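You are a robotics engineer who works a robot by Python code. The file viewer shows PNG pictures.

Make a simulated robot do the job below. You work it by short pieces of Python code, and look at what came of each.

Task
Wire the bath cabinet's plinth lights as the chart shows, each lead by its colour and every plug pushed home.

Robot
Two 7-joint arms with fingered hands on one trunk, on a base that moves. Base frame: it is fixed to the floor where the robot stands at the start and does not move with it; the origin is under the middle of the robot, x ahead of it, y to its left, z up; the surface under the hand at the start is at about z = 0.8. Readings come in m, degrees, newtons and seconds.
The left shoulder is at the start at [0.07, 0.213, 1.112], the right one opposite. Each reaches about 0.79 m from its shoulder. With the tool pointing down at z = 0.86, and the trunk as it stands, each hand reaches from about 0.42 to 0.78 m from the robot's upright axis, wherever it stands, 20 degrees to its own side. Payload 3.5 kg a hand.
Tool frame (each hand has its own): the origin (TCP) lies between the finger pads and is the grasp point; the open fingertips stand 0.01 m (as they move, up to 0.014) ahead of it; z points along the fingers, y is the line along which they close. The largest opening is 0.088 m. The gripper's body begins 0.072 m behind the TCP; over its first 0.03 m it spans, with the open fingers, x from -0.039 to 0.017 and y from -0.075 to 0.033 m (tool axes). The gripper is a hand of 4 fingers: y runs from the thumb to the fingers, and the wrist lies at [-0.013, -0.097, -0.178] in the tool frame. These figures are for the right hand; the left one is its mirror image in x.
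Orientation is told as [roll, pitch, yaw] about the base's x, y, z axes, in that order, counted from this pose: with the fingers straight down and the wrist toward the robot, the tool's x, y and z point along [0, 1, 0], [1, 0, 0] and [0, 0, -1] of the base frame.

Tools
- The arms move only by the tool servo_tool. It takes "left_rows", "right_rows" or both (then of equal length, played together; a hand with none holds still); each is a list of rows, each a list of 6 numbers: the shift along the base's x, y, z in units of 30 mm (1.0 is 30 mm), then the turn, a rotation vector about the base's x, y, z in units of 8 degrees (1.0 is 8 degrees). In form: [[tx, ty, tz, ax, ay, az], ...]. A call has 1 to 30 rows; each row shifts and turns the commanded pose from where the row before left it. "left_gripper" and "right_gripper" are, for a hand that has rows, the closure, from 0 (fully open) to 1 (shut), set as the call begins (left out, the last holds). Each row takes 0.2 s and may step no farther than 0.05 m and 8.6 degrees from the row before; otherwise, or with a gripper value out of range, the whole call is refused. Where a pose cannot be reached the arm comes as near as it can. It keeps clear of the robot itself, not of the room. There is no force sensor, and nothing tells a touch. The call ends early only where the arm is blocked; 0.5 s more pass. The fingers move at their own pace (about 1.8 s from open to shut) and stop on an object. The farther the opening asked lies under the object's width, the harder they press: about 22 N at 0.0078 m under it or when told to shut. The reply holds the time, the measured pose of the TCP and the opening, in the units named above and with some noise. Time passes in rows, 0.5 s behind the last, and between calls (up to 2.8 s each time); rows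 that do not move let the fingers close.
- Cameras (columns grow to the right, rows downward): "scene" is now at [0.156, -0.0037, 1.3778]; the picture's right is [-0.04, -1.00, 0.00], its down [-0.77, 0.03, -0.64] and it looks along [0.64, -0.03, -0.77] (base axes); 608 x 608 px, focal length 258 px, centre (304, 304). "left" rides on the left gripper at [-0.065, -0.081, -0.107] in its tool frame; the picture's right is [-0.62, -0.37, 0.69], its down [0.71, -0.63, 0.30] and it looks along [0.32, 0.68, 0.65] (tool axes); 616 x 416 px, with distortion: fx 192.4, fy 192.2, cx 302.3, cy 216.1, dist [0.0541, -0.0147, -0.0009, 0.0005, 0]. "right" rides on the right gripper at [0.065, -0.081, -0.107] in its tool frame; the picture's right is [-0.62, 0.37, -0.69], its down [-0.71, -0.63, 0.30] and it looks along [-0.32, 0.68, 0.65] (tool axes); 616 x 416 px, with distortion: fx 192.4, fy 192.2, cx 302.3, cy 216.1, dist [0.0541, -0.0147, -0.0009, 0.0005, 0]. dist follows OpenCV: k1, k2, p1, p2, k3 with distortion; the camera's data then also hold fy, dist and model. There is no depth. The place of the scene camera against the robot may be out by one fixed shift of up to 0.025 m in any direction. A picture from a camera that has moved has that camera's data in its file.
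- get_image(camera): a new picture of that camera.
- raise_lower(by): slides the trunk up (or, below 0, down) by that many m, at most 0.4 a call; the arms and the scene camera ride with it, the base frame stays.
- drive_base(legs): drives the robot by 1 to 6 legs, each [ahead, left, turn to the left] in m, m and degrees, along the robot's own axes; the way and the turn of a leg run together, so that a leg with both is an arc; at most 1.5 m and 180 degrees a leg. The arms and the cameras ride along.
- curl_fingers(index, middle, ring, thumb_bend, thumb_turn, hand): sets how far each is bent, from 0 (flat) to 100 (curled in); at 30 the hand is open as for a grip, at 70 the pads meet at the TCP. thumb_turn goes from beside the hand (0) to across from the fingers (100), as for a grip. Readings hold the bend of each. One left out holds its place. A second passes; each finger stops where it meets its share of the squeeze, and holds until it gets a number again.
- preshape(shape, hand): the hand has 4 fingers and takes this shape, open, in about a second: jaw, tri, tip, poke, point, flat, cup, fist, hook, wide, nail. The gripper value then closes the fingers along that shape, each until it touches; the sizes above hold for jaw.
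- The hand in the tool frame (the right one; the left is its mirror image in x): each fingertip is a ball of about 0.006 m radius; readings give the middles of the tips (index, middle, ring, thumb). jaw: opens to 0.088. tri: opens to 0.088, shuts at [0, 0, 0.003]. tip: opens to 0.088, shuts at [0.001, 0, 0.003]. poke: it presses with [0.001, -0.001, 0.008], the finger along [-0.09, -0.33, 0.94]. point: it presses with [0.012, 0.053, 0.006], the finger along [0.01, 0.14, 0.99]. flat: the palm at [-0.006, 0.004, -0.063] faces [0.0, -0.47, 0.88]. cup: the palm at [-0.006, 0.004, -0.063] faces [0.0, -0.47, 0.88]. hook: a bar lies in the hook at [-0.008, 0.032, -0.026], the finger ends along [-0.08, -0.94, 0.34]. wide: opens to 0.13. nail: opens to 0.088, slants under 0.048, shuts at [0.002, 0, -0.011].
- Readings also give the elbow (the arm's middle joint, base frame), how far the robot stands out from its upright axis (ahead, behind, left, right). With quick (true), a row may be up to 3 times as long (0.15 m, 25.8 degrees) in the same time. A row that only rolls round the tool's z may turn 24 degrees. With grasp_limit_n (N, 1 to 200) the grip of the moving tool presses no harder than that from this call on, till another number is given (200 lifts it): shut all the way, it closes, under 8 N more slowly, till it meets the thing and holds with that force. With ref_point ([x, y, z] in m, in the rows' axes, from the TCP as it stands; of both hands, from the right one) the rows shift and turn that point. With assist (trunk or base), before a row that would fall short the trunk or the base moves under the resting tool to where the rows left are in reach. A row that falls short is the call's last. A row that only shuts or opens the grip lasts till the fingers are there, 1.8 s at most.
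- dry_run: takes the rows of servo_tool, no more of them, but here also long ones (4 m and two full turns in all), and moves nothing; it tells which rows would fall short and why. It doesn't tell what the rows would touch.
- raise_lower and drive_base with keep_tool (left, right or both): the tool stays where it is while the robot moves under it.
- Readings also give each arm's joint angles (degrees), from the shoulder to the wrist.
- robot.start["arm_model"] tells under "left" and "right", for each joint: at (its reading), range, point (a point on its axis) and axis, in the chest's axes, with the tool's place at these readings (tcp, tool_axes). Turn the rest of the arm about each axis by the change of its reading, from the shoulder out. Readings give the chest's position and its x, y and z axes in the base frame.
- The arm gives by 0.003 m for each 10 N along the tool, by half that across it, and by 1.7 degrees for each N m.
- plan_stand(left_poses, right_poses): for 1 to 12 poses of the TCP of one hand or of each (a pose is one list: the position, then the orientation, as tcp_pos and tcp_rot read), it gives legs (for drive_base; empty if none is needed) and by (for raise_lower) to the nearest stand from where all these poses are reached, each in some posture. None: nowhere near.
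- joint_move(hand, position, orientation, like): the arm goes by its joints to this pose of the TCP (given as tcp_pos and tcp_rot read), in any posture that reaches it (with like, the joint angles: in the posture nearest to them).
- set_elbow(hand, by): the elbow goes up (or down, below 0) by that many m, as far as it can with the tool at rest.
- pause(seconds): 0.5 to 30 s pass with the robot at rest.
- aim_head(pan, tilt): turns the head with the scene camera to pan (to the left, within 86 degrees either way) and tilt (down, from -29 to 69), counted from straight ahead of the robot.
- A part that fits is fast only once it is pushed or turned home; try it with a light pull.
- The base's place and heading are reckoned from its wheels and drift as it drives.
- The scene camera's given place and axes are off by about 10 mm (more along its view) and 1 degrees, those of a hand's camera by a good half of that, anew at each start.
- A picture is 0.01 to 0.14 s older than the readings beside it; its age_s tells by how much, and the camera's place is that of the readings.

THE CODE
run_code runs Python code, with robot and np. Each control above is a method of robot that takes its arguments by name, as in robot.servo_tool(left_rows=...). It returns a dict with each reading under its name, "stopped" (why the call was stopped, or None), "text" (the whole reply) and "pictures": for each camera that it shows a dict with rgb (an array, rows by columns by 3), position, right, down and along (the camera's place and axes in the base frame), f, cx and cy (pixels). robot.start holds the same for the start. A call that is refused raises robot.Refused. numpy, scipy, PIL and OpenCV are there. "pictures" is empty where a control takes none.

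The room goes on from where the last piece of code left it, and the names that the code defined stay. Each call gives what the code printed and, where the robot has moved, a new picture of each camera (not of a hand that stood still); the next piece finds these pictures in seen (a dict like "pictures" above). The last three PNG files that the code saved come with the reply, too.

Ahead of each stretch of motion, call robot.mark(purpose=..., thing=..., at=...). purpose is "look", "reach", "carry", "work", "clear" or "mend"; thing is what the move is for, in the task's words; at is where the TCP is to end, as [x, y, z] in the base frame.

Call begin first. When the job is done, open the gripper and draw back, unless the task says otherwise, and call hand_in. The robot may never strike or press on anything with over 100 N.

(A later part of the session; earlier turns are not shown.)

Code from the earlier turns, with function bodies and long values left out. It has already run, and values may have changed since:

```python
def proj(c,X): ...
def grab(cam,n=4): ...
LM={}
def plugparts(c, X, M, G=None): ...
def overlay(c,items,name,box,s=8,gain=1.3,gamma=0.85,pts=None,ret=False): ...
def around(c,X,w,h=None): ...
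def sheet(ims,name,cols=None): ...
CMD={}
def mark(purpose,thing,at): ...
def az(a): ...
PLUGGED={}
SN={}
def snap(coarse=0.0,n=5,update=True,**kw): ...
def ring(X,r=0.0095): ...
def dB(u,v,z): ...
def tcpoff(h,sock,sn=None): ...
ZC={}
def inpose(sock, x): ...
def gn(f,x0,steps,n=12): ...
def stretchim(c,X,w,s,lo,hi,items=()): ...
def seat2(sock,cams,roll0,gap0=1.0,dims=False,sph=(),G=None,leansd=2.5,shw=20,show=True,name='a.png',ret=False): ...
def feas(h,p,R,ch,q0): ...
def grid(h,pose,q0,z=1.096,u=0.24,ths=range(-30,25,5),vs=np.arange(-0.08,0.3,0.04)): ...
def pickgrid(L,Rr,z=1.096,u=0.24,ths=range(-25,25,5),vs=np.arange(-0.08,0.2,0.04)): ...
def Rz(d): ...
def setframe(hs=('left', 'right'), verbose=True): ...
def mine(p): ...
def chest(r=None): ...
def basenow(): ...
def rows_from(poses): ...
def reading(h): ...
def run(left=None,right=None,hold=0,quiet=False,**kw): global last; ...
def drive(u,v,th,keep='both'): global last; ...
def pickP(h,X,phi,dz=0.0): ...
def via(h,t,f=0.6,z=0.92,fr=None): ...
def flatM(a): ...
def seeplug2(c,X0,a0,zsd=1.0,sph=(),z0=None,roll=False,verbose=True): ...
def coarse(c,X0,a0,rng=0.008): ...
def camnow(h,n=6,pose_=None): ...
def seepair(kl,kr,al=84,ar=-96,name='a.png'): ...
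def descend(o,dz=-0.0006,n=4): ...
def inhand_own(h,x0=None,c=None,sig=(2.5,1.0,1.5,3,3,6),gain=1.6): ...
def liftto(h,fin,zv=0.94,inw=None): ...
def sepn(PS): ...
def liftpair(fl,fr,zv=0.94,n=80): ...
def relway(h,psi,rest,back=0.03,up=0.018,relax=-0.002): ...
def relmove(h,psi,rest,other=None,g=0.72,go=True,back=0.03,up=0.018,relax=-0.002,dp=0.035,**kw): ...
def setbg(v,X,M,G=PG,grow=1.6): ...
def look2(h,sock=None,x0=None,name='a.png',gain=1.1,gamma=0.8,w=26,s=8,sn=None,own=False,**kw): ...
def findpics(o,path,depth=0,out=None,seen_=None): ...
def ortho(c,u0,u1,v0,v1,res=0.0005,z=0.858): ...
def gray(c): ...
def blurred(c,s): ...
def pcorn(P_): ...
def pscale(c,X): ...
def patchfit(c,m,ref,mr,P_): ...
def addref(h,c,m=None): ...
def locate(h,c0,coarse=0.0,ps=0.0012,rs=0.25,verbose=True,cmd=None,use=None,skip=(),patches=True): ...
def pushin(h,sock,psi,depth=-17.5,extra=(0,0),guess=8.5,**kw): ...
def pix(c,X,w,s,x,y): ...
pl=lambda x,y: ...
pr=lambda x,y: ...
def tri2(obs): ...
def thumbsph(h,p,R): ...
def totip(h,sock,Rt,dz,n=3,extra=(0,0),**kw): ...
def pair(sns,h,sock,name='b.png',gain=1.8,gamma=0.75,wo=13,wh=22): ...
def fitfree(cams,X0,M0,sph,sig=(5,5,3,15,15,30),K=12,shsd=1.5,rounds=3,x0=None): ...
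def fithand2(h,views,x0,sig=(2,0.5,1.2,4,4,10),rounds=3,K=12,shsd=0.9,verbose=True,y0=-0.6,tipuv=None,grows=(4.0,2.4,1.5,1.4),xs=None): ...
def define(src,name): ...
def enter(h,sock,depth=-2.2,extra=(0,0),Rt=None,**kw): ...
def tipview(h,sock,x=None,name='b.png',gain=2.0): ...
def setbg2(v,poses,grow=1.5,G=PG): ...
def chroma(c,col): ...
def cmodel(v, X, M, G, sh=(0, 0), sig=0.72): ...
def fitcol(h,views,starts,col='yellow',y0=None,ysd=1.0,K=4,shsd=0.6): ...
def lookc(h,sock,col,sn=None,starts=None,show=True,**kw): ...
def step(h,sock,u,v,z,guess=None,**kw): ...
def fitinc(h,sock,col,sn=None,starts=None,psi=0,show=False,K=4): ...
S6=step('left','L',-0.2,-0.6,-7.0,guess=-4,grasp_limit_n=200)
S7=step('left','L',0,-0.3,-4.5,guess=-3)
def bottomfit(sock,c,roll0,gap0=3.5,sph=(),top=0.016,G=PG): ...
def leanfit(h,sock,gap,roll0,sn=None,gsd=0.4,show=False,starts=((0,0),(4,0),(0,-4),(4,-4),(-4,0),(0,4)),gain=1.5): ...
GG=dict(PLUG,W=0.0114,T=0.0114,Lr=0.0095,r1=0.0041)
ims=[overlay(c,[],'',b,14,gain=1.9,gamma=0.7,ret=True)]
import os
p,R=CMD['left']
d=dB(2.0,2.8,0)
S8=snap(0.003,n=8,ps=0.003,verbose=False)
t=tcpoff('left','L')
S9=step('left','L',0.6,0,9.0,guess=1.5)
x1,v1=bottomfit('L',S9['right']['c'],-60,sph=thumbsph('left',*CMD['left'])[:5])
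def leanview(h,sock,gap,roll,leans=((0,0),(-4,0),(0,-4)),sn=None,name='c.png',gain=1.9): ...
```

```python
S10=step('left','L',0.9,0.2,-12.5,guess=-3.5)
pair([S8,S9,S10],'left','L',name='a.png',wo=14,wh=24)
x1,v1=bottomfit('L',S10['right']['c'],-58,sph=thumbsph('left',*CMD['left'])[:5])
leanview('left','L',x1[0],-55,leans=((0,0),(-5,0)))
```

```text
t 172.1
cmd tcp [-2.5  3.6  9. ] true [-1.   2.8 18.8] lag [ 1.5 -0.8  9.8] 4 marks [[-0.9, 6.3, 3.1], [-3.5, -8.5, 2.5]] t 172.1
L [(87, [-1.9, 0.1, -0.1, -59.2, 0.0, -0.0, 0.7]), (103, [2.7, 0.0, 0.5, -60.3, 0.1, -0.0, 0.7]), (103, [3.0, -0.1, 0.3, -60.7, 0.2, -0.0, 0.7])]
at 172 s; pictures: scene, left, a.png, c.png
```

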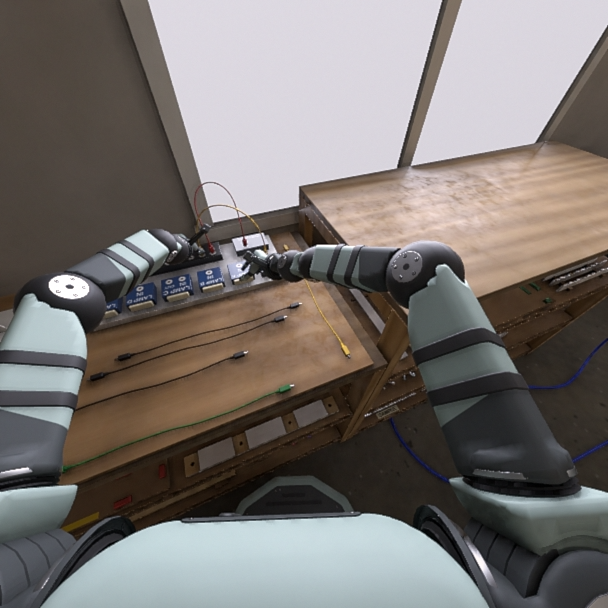

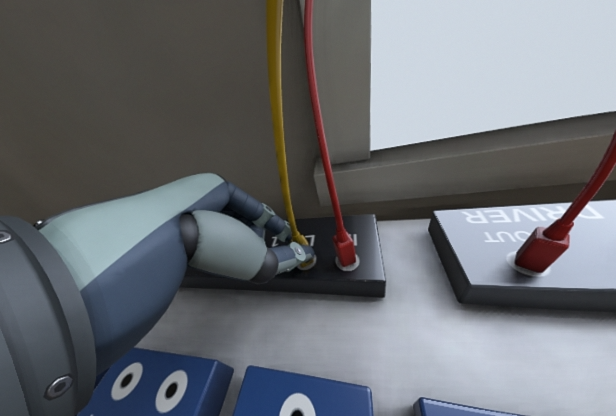

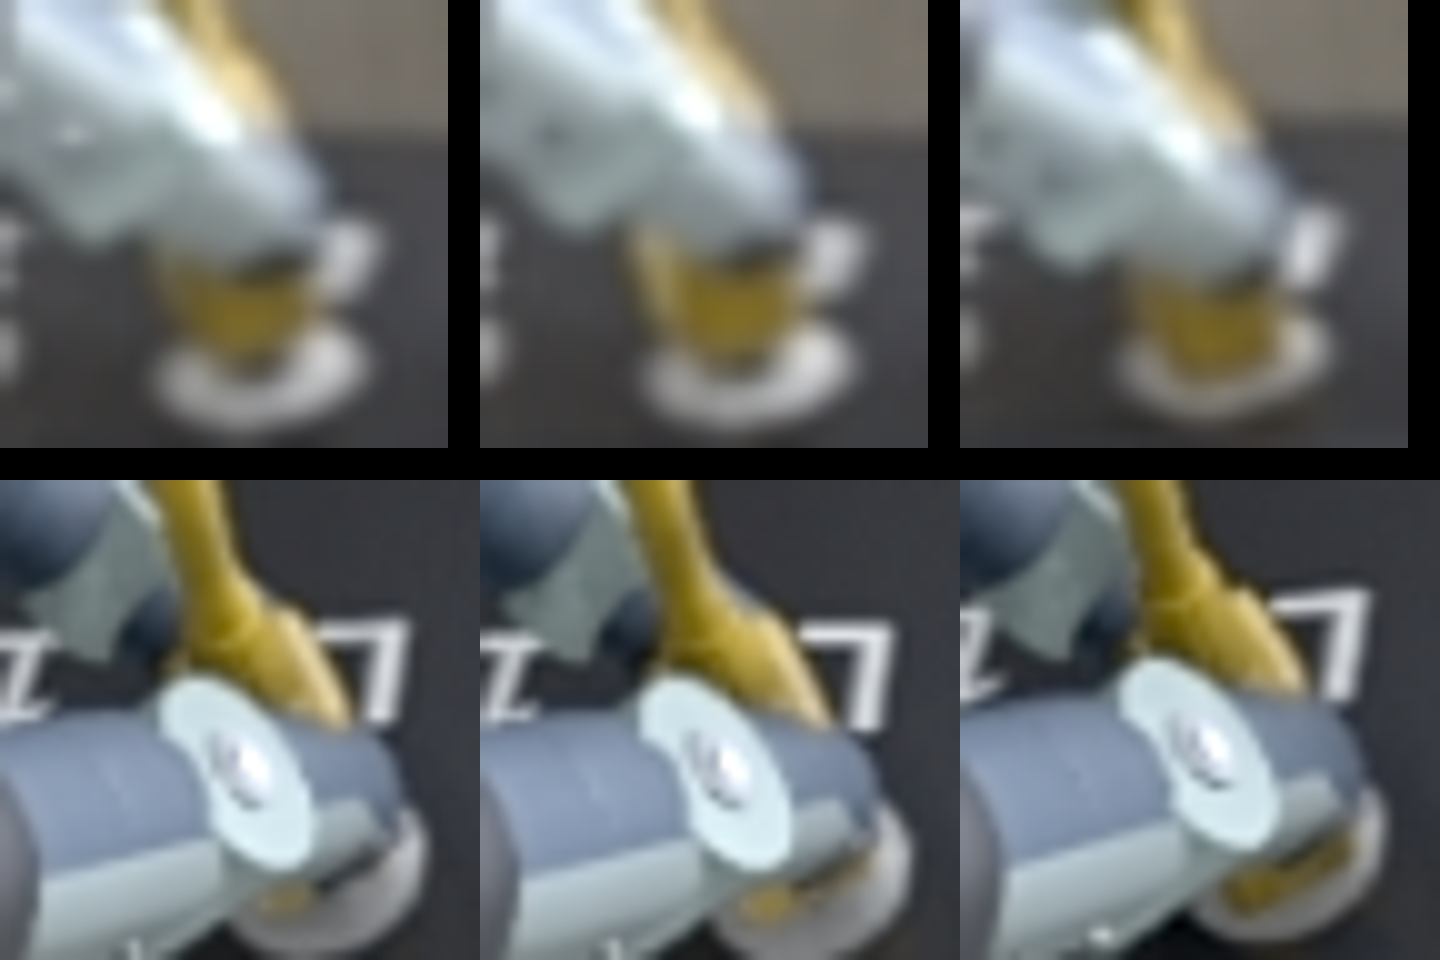

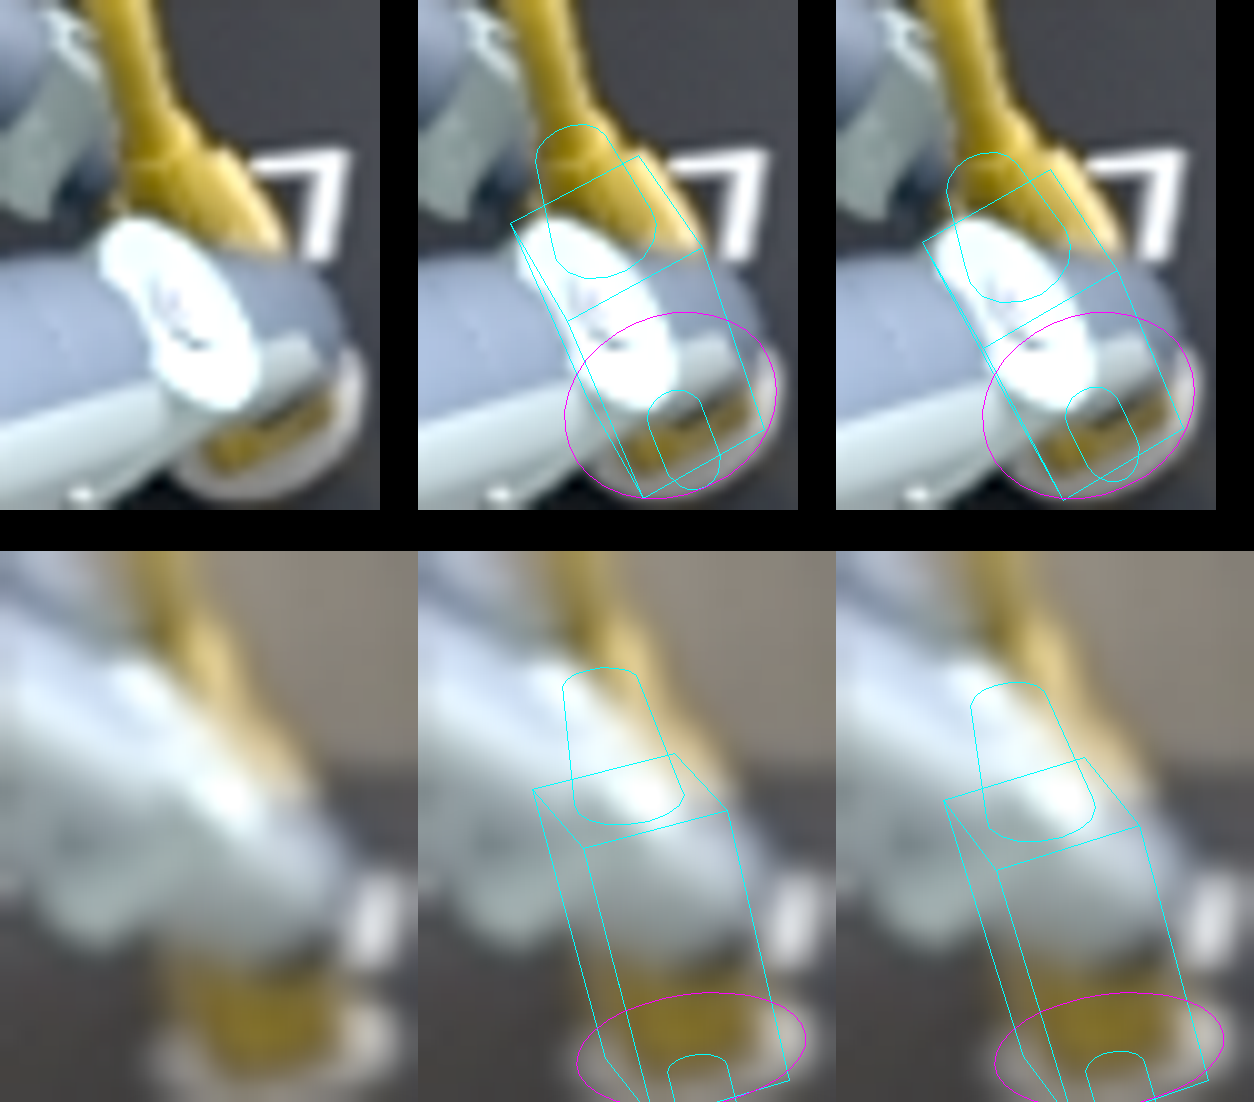

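```python
import inspect
names=[k for k,v in globals().items() if callable(v) and getattr(v,'__module__',None) in (None,'__main__',globals().get('__name__')) and not k.startswith('_')]
import linecache
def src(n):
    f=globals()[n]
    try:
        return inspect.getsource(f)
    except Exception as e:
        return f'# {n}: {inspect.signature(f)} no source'
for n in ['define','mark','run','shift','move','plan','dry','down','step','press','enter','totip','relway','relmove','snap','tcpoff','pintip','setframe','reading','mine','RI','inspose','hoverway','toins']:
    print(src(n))
```

```text
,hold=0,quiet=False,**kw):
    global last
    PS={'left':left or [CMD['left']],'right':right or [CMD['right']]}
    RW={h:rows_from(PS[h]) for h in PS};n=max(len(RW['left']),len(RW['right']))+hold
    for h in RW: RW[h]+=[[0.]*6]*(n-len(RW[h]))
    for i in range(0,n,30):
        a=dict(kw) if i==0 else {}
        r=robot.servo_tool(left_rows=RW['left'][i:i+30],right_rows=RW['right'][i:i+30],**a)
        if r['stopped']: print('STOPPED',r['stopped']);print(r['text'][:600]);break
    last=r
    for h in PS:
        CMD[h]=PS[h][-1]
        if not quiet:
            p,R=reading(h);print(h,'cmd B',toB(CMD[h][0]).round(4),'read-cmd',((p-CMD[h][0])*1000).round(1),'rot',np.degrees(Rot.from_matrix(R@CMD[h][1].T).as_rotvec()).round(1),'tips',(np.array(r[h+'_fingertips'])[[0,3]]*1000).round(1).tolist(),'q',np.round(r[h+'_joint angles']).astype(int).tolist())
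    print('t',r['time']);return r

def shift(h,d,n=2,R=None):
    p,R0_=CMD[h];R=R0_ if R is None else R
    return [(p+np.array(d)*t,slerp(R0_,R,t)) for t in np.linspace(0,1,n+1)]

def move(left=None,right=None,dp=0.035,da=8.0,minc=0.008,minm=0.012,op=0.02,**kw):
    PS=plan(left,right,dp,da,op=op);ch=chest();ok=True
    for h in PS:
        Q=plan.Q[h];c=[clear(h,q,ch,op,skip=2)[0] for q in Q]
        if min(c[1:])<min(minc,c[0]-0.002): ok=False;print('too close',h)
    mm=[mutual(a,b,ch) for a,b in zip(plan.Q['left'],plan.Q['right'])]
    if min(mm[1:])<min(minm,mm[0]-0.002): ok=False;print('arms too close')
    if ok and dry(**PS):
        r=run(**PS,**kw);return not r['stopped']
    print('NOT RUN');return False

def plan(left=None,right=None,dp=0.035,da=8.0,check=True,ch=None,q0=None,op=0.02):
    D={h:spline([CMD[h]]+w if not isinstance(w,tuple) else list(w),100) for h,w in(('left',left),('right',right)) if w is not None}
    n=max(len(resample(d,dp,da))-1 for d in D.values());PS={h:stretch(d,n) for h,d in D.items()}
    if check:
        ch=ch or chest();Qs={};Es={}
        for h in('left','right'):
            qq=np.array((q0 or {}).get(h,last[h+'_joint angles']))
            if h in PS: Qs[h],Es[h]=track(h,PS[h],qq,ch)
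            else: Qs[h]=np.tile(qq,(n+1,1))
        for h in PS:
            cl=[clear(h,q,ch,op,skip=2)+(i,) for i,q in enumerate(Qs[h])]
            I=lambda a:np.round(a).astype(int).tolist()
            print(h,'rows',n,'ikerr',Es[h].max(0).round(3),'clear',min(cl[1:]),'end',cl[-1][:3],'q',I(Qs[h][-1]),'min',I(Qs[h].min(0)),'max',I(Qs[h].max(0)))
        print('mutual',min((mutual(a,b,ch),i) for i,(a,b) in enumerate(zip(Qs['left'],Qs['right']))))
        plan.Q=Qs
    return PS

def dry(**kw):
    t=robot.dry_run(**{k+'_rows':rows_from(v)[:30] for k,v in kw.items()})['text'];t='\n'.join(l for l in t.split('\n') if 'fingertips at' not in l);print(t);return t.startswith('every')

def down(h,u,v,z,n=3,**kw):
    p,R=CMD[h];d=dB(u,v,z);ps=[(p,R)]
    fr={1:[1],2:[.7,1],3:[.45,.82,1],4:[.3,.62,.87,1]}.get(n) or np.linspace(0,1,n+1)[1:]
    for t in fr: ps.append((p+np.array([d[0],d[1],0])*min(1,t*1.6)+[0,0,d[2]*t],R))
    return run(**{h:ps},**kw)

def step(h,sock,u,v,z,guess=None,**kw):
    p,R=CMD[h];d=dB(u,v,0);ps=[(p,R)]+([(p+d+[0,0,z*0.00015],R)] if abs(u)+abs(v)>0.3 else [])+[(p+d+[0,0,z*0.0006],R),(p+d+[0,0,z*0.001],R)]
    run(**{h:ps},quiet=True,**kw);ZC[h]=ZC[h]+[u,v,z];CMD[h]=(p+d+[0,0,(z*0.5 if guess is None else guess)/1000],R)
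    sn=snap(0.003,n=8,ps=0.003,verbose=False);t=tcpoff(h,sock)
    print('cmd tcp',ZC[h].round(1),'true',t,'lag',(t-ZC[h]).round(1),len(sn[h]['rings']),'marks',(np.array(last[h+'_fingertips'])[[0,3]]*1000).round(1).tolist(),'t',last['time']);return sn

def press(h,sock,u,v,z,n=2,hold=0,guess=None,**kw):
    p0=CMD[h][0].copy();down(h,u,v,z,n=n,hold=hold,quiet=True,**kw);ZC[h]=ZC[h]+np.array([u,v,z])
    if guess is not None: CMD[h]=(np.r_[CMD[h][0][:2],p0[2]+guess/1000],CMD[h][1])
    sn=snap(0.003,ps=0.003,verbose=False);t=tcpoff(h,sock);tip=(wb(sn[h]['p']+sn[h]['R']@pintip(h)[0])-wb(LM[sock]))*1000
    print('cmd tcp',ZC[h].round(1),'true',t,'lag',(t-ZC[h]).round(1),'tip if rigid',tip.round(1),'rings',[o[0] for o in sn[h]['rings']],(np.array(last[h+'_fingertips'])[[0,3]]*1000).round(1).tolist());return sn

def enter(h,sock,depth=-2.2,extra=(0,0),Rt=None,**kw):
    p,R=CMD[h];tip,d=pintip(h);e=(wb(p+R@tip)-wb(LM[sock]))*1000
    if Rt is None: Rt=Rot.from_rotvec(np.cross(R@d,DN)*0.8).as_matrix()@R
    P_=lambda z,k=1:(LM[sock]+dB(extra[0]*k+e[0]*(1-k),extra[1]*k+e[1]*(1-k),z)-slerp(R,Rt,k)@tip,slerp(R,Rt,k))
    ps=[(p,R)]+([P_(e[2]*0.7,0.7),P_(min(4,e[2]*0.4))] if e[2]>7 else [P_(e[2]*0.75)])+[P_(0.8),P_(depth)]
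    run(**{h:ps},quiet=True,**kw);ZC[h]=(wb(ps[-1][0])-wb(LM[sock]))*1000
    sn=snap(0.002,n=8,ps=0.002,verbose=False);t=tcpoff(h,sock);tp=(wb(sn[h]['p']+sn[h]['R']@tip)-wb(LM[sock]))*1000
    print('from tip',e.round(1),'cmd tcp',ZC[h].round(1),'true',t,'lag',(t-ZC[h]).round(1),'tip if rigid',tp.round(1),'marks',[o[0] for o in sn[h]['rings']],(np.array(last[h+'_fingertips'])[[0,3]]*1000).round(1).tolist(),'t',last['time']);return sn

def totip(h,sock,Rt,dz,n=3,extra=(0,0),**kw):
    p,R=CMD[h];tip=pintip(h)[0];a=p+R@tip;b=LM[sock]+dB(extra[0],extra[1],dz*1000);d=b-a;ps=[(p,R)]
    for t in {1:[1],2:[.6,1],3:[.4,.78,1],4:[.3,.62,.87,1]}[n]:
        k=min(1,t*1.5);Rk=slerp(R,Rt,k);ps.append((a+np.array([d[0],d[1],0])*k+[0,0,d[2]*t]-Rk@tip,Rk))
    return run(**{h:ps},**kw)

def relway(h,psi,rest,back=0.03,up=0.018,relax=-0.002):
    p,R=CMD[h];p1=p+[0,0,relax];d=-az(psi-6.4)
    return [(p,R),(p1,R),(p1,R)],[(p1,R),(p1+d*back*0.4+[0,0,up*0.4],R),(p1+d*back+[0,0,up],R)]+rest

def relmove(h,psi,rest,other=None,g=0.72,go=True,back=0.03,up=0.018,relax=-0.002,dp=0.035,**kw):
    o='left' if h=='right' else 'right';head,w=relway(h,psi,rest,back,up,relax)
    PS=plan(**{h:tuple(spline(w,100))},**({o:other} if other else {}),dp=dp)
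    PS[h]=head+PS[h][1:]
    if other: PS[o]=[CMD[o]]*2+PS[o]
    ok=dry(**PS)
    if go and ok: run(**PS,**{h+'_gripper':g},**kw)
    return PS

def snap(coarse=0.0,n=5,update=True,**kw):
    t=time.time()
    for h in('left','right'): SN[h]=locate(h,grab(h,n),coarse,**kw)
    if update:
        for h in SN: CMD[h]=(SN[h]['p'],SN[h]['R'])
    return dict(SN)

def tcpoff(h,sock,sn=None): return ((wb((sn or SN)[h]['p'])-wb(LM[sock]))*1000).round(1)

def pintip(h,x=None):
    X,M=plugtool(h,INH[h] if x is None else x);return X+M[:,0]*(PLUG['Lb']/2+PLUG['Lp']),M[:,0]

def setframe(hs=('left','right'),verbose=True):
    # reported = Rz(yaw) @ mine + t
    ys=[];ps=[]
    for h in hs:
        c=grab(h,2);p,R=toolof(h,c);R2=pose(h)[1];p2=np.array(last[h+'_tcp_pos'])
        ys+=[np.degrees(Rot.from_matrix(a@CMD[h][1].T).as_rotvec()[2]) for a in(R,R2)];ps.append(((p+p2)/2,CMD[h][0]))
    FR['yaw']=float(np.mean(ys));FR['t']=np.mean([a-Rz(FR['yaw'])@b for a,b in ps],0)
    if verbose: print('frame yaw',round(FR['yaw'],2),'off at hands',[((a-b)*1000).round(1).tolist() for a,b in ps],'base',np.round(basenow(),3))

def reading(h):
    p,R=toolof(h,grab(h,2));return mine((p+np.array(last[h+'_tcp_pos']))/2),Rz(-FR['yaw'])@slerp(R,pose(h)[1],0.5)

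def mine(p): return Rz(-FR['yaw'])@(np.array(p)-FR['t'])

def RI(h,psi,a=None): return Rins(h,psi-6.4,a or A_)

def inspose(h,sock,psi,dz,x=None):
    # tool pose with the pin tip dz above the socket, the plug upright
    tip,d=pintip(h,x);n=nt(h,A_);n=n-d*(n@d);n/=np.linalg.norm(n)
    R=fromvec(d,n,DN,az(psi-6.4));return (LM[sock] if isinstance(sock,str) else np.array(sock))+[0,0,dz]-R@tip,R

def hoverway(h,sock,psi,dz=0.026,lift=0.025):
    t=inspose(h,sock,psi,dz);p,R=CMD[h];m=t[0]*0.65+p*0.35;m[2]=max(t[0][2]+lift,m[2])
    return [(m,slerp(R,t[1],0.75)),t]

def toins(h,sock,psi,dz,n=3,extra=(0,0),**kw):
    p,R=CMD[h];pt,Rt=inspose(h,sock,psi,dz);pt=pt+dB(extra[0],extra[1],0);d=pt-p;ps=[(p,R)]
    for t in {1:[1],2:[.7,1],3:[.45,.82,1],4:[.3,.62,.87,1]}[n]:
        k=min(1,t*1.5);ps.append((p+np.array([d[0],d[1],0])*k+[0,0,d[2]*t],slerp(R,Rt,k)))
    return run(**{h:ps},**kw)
at 172 s; pictures: none, as the robot has not moved
```

```python
cs=grab('scene',4)
from PIL import Image
Image.fromarray(np.clip(cs['rgb'],0,255).astype(np.uint8)).resize((1216,1216),Image.LANCZOS).save('a.png')
im=np.vstack([SN['left']['c']['rgb'],SN['right']['c']['rgb']])
Image.fromarray(np.clip(im*1.3,0,255).astype(np.uint8)).resize((1232,1664),Image.LANCZOS).save('b.png')
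pair([S8,S9,S10],'left','L',name='c.png')
```

```text
at 172 s; pictures: a.png, b.png, c.png
```

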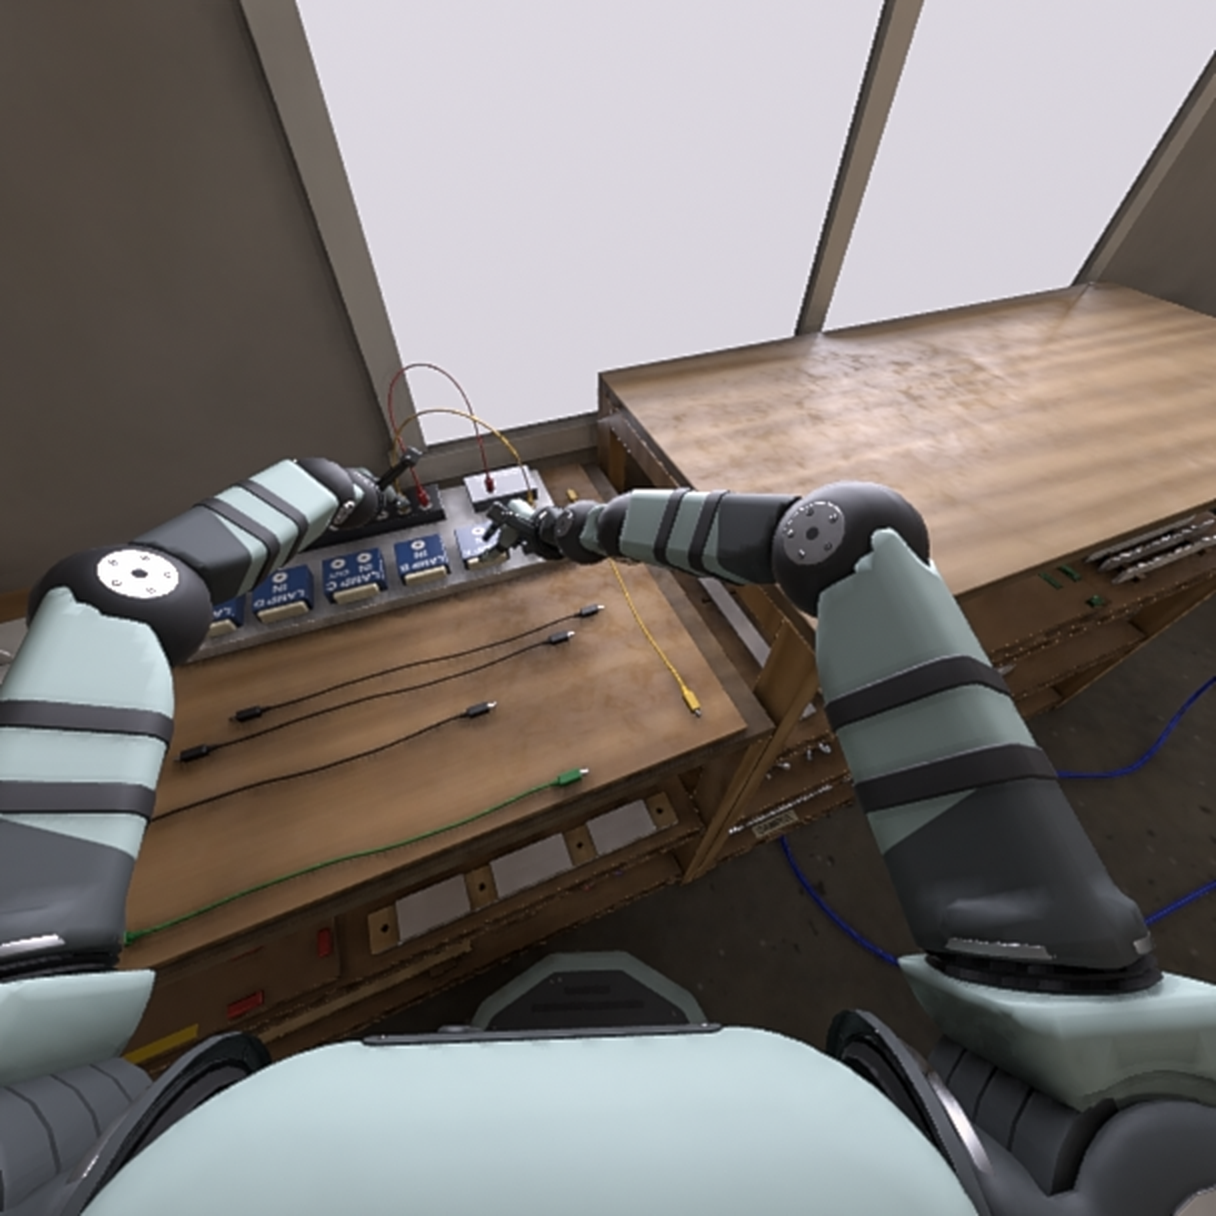

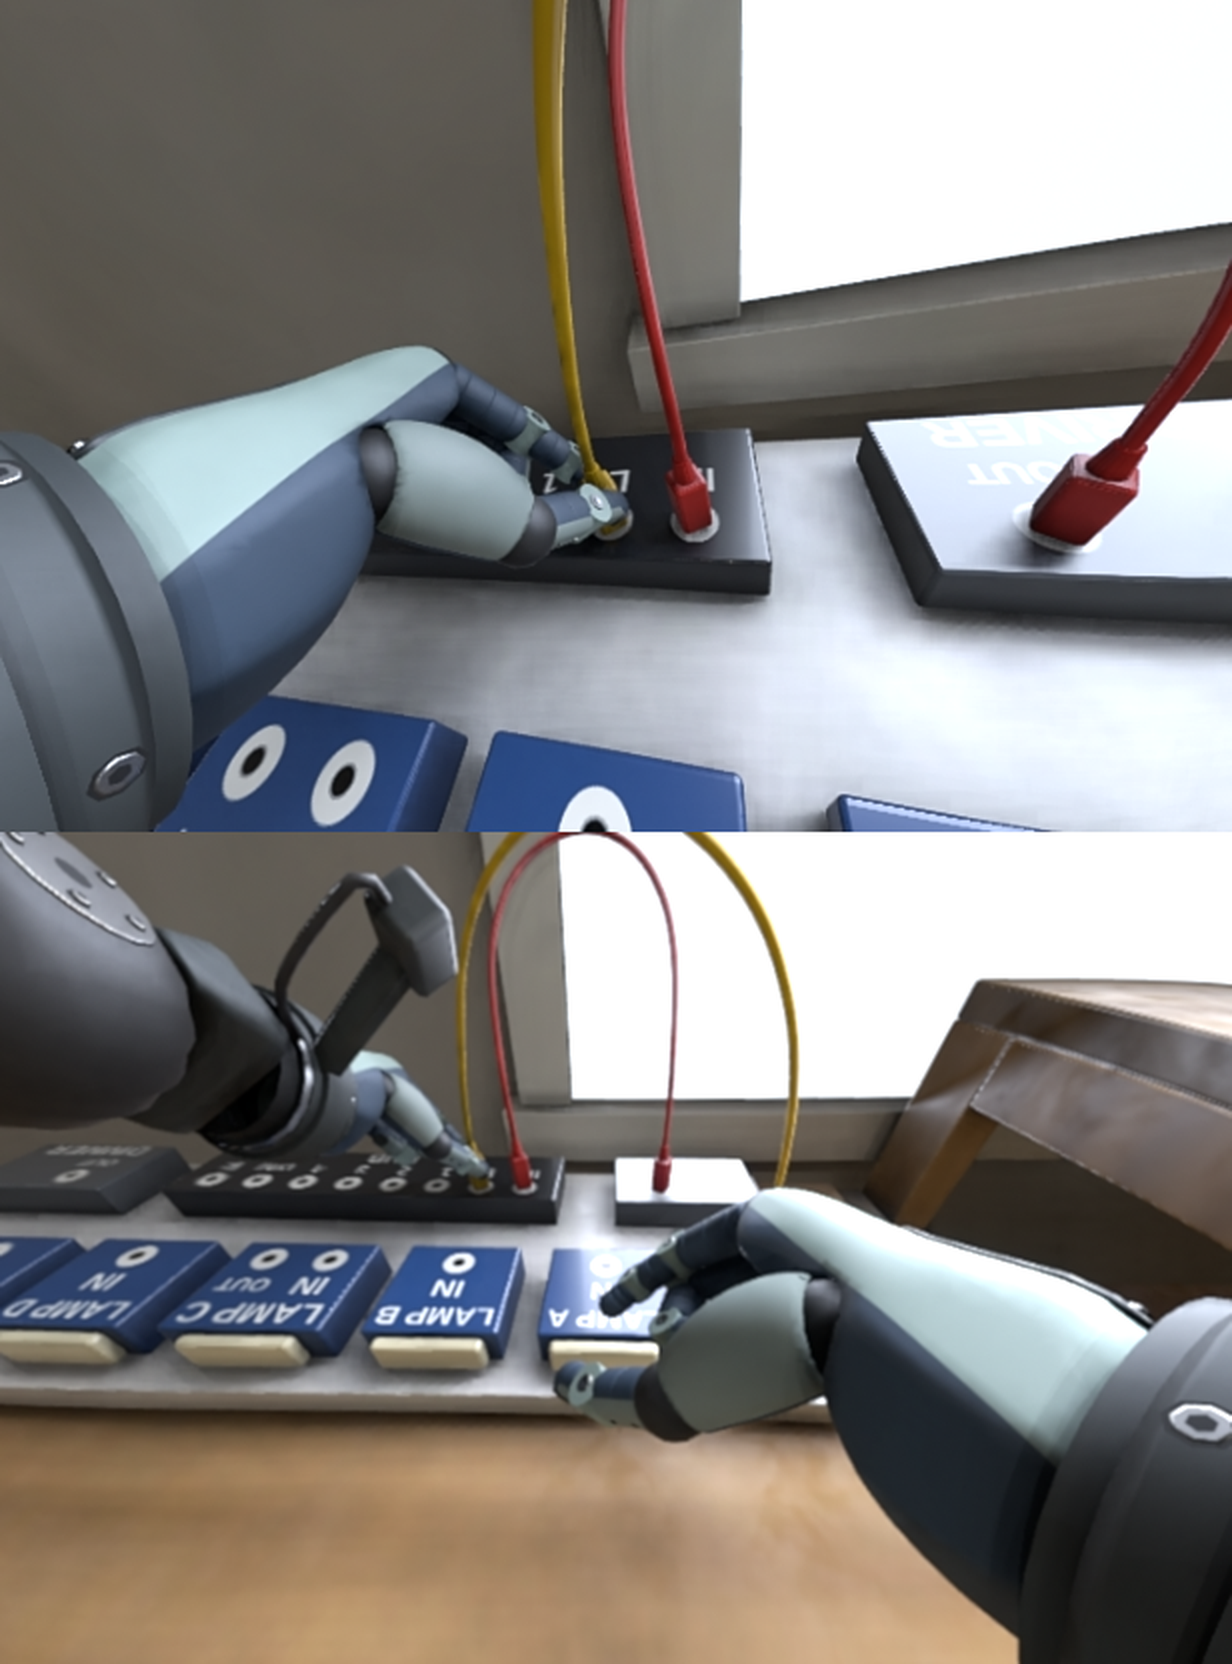

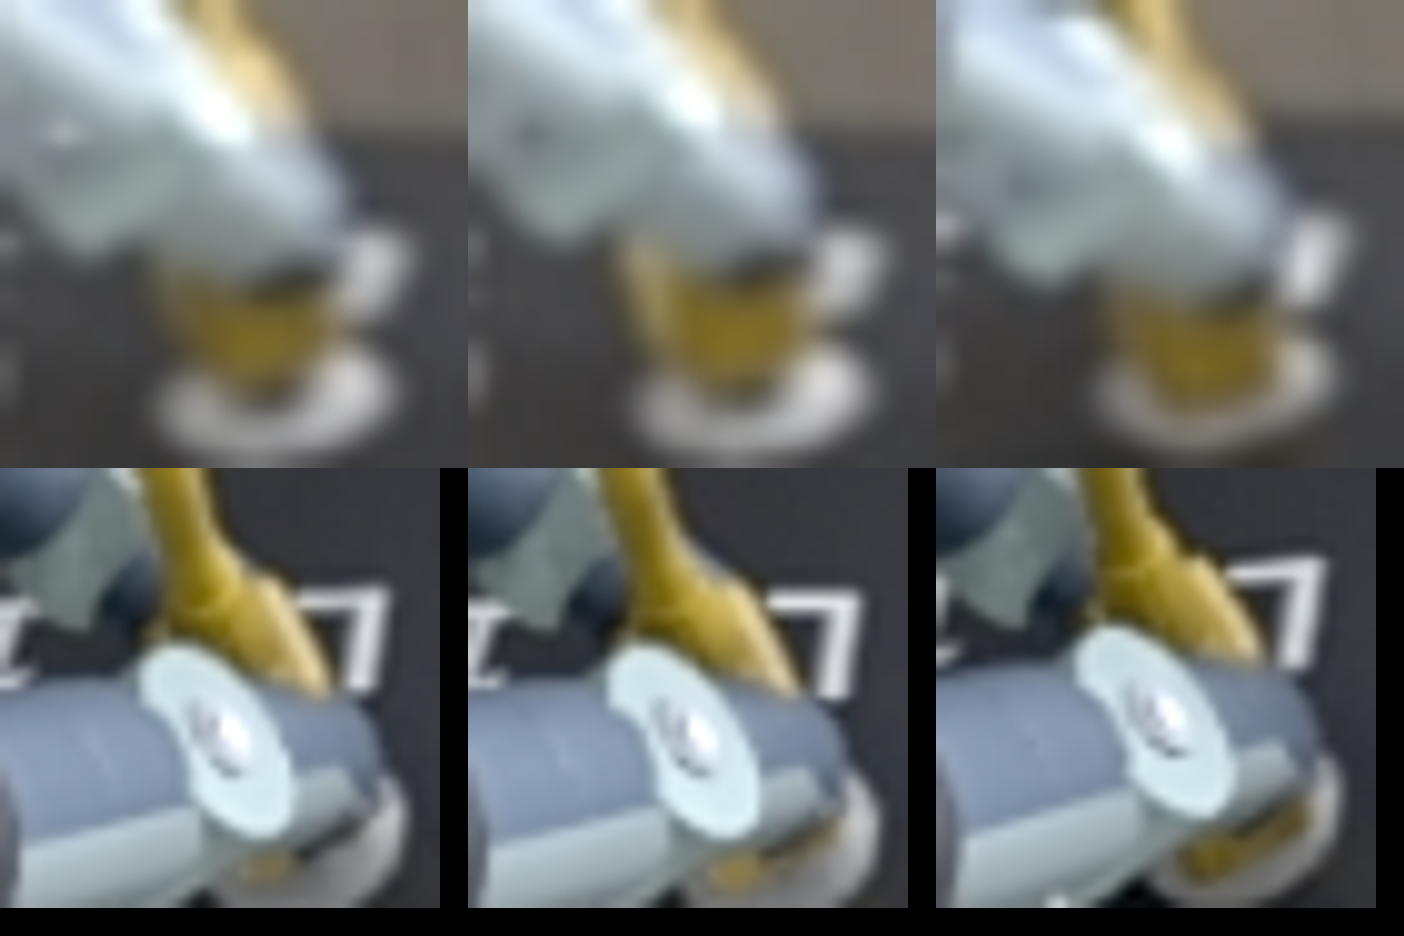

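```python
mark('work','yellow lead plug in hub socket L: light pull',CMD['left'][0]+[0,0,0.003])
S11=step('left','L',0.5,-0.3,13.5,guess=2.0)
pair([S9,S10,S11],'left','L',name='c.png')
```

```text
t 173.9
cmd tcp [-2.   3.3 22.5] true [-1.2  3.2 20.8] lag [ 0.8 -0.1 -1.7] 5 marks [[-0.9, 6.3, 3.1], [-3.1, -7.6, 2.0]] t 173.9
at 174 s; pictures: scene, c.png
```

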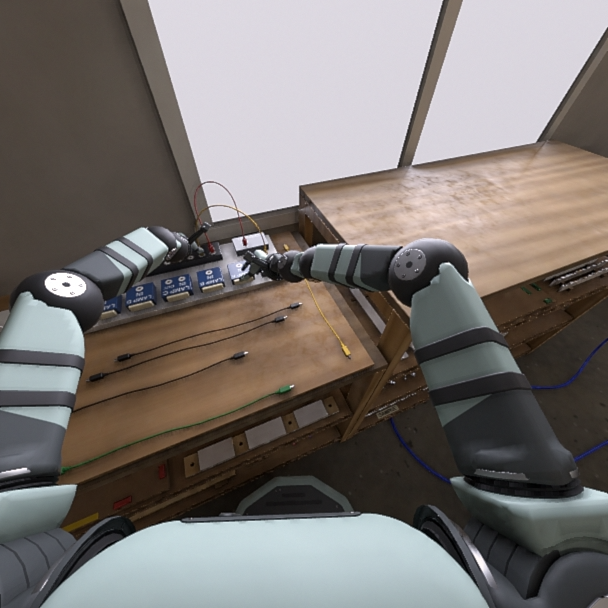

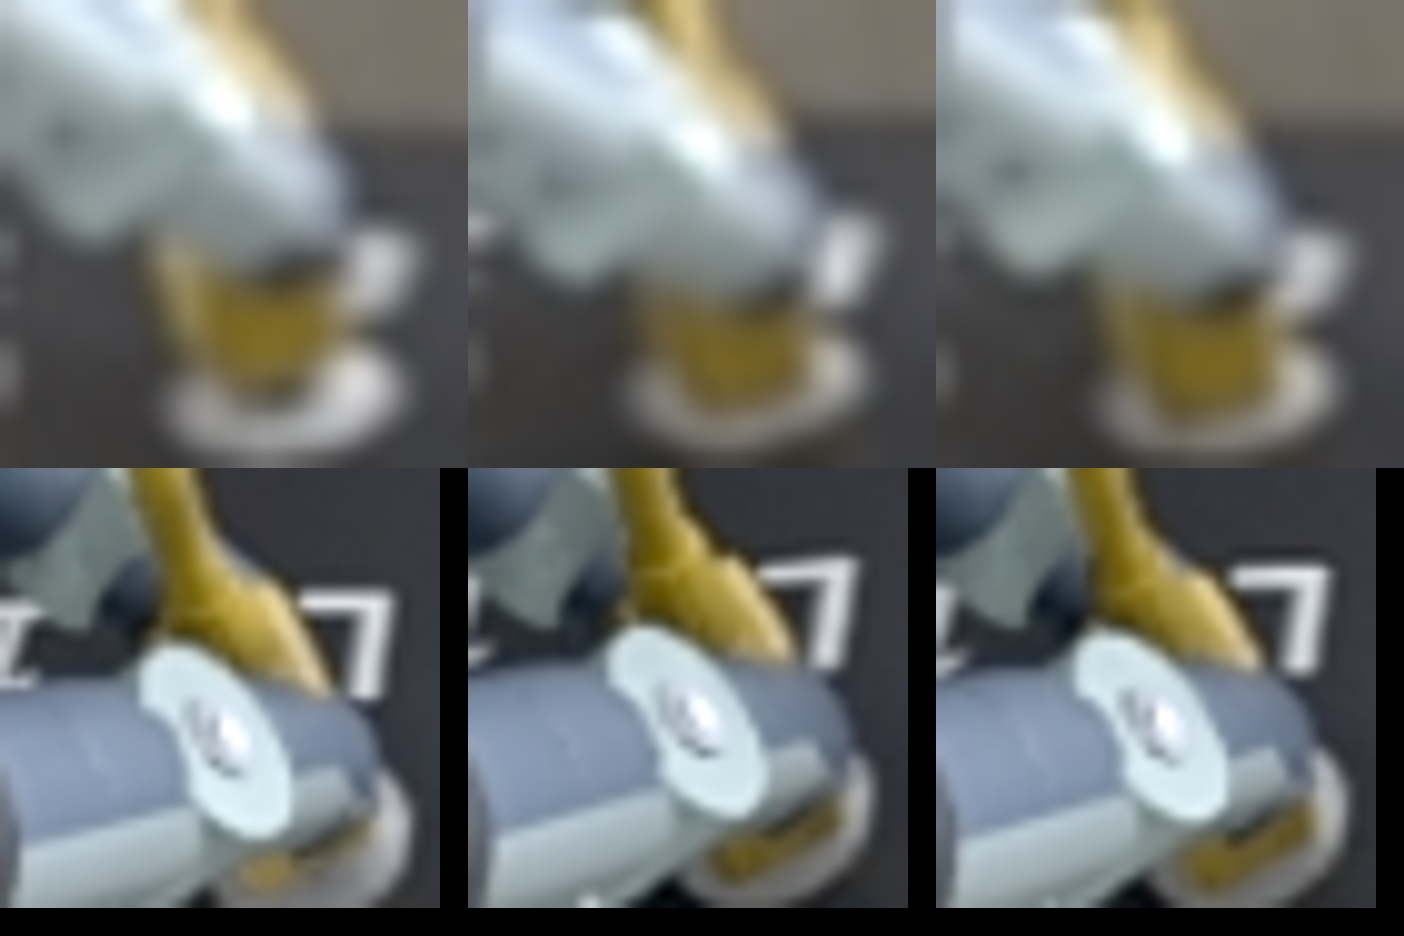

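```python
PLUGGED['L']='yellow'
p,R=CMD['left']
mark('clear','yellow lead plug in hub socket L',p-az(-58-6.4)*0.035+[0,0,0.02])
PS=relmove('left',-58,[],back=0.035,up=0.02,relax=-0.001)
S12=snap(0.003,n=10,ps=0.003)
c=SN['left']['c'];c2=SN['right']['c']
ims=[overlay(c,[],'',around(c,(LM['L']+LM['IN'])/2+[0,0,0.012],50,32),12,gain=1.6,gamma=0.8,ret=True),overlay(c2,[],'',around(c2,(LM['L']+LM['IN'])/2+[0,0,0.012],25,16),24,gain=1.6,gamma=0.8,ret=True)]
sheet(ims,'a.png',1)
```

```text
left rows 2 ikerr [0.    0.001] clear (0.029, 'mods', 7, 1) end (0.039, 'mods', 7) q [105, 28, 47, 58, 32, 13, 7] min [98, 19, 47, 42, 30, 7, 7] max [105, 28, 48, 58, 32, 13, 7]
mutual (0.105, 0)
every row is in reach
left cmd B [ 1.0498 -0.0026  0.8979] read-cmd [-2.7  1.  -1.4] rot [-0.1  0.2  0. ] tips [[0.2, 17.4, 2.9], [-1.6, -19.1, 2.3]] q [104, 30, 51, 60, 33, 15, 5]
right cmd B [ 0.8926 -0.1345  0.9   ] read-cmd [-0.5  0.3 -0.4] rot [-0.  -0.   0.1] tips [[-0.1, 18.5, 2.7], [0.6, -19.6, 2.7]] q [107, -1, 40, 67, -1, 3, 15]
t 175.1
left loc d [-3.2  0.2  0.4] [-0.01  0.03 -0.02] sd [0.14 0.11 0.23] Co Ci B A cot cit drivert drivern+1 rms 0.05
right loc d [-0.3  0.4  0.6] [-0.05 -0.07  0.  ] sd [0.21 0.11 0.21] E D Co Ci B A DIMMER R DIM h4 h3 h2 h1 dt cot cit bt dimmert h4t bn-1 bn+1 cin-1 cin+1 dn-1 dn+1 drivern-1 rms 0.14
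at 175 s; pictures: scene, left, a.png
```

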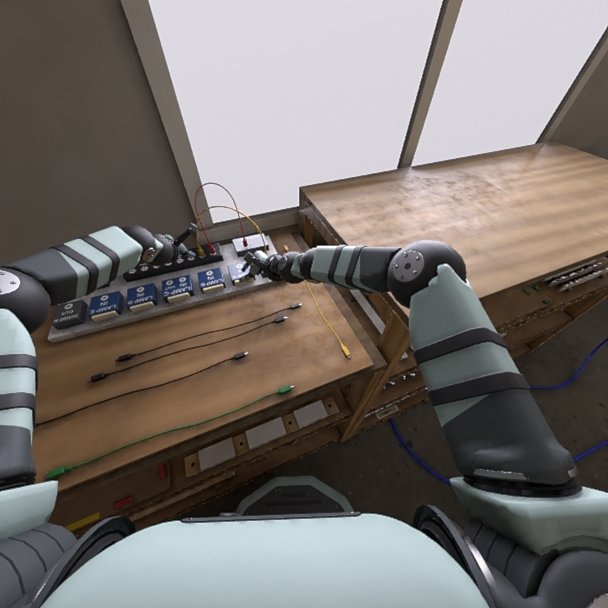

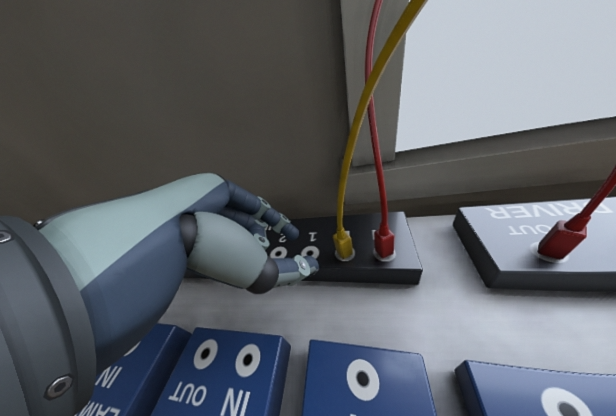

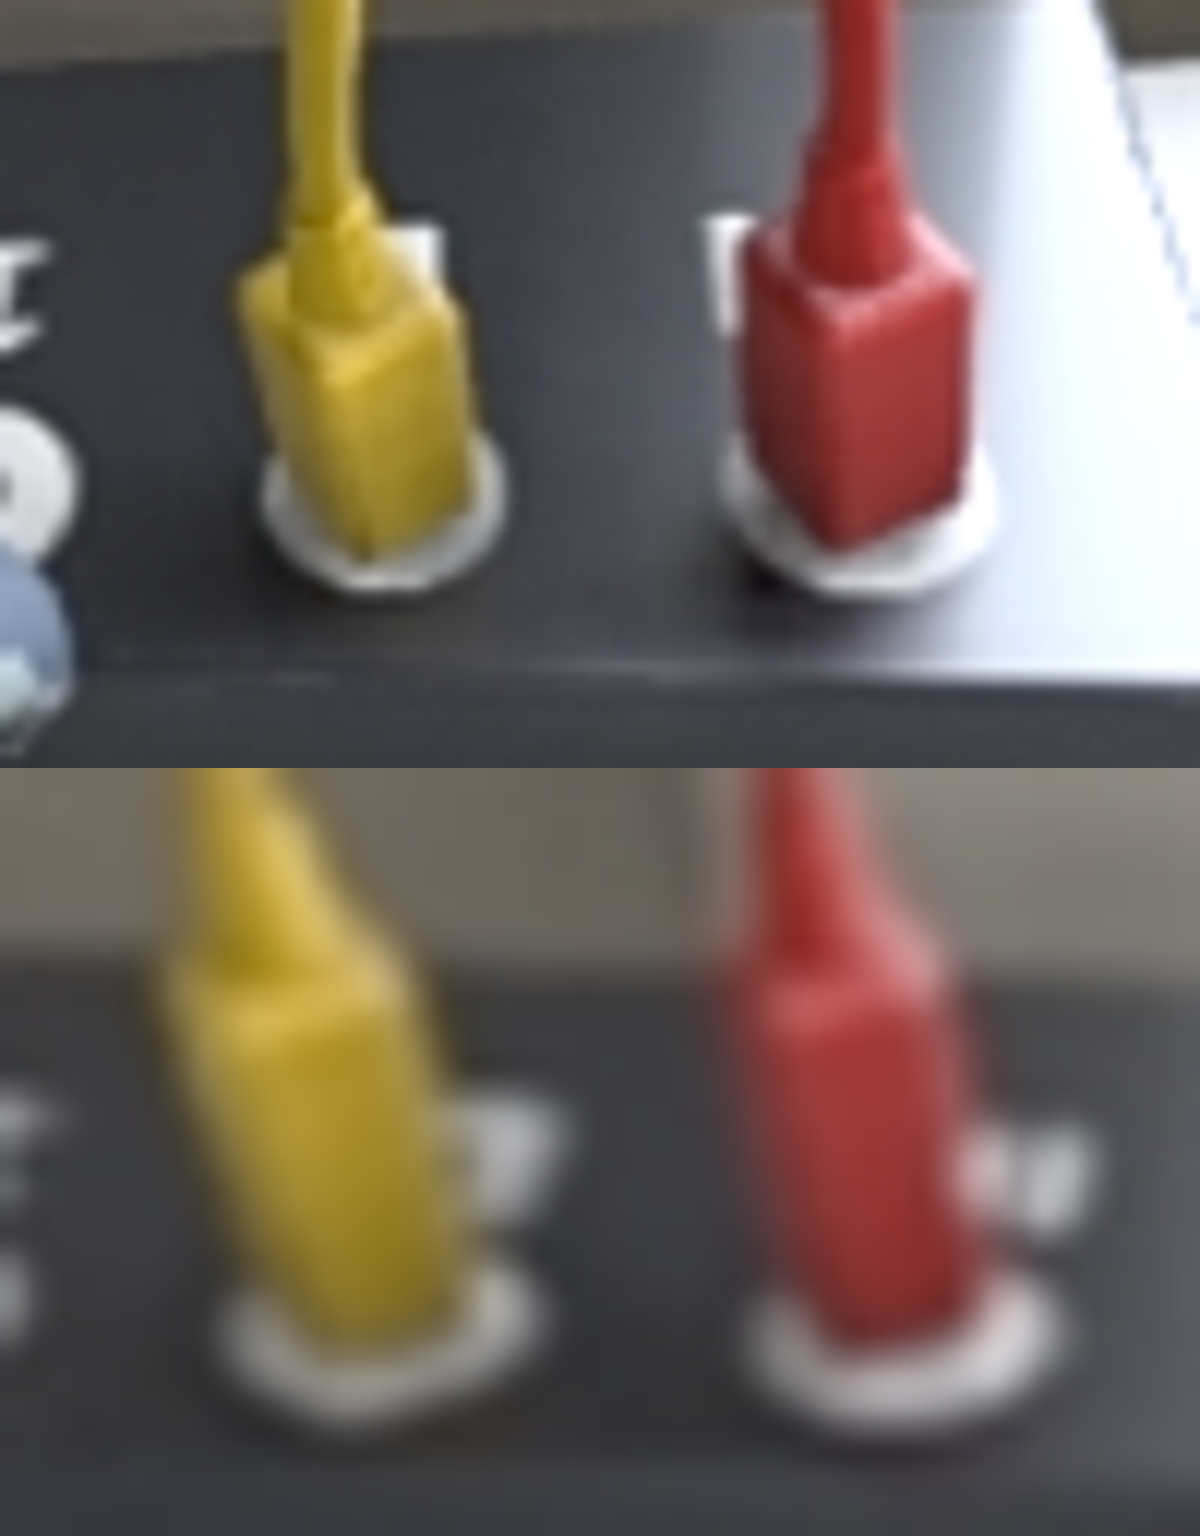

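```python
ims=[]
for s,r0 in(('L',-35),('IN',-50)):
    for r_ in (r0,r0+25,r0-25):
        x,im=seat2(s,[c,c2],r_,1.0,ret=True)
    ims+=im
x,im=seat2('DRIVER',[c,c2],0,1.0,ret=True);ims+=im
sheet(ims,'a.png',4)
```

```text
L gap 1.21 lean u -1.1 v 0.7 roll -58 sd [0.14 0.26 0.08] shift [ 0.05 -0.08  0.64  0.    0.02  0.72] {} cost 1548
L gap 1.04 lean u 0.6 v 0.8 roll -7 sd [0.13 0.3  0.09] shift [ 0.16 -0.17  0.74  0.07 -0.01  0.75] {} cost 2386
L gap 1.00 lean u -0.6 v 0.8 roll -58 sd [0.14 0.27 0.08] shift [ 0.05 -0.09  0.63 -0.01  0.01  0.72] {} cost 1553
IN gap 1.74 lean u 3.1 v 1.7 roll -66 sd [0.09 0.2  0.07] shift [-0.06  0.21  0.66 -0.04 -0.    0.73] {} cost 2152
IN gap 1.74 lean u 3.0 v 1.8 roll -66 sd [0.1  0.2  0.07] shift [-0.06  0.2   0.65 -0.03 -0.01  0.73] {} cost 2150
IN gap 1.55 lean u 3.3 v 1.7 roll -66 sd [0.1  0.2  0.07] shift [-0.07  0.18  0.65 -0.04 -0.01  0.74] {} cost 2139
DRIVER gap 2.35 lean u -0.1 v 0.7 roll 4 sd [0.03 0.07 0.07] shift [ 0.13  1.07  0.68 -0.05  0.1   0.87] {} cost 11913
at 175 s; pictures: a.png
```

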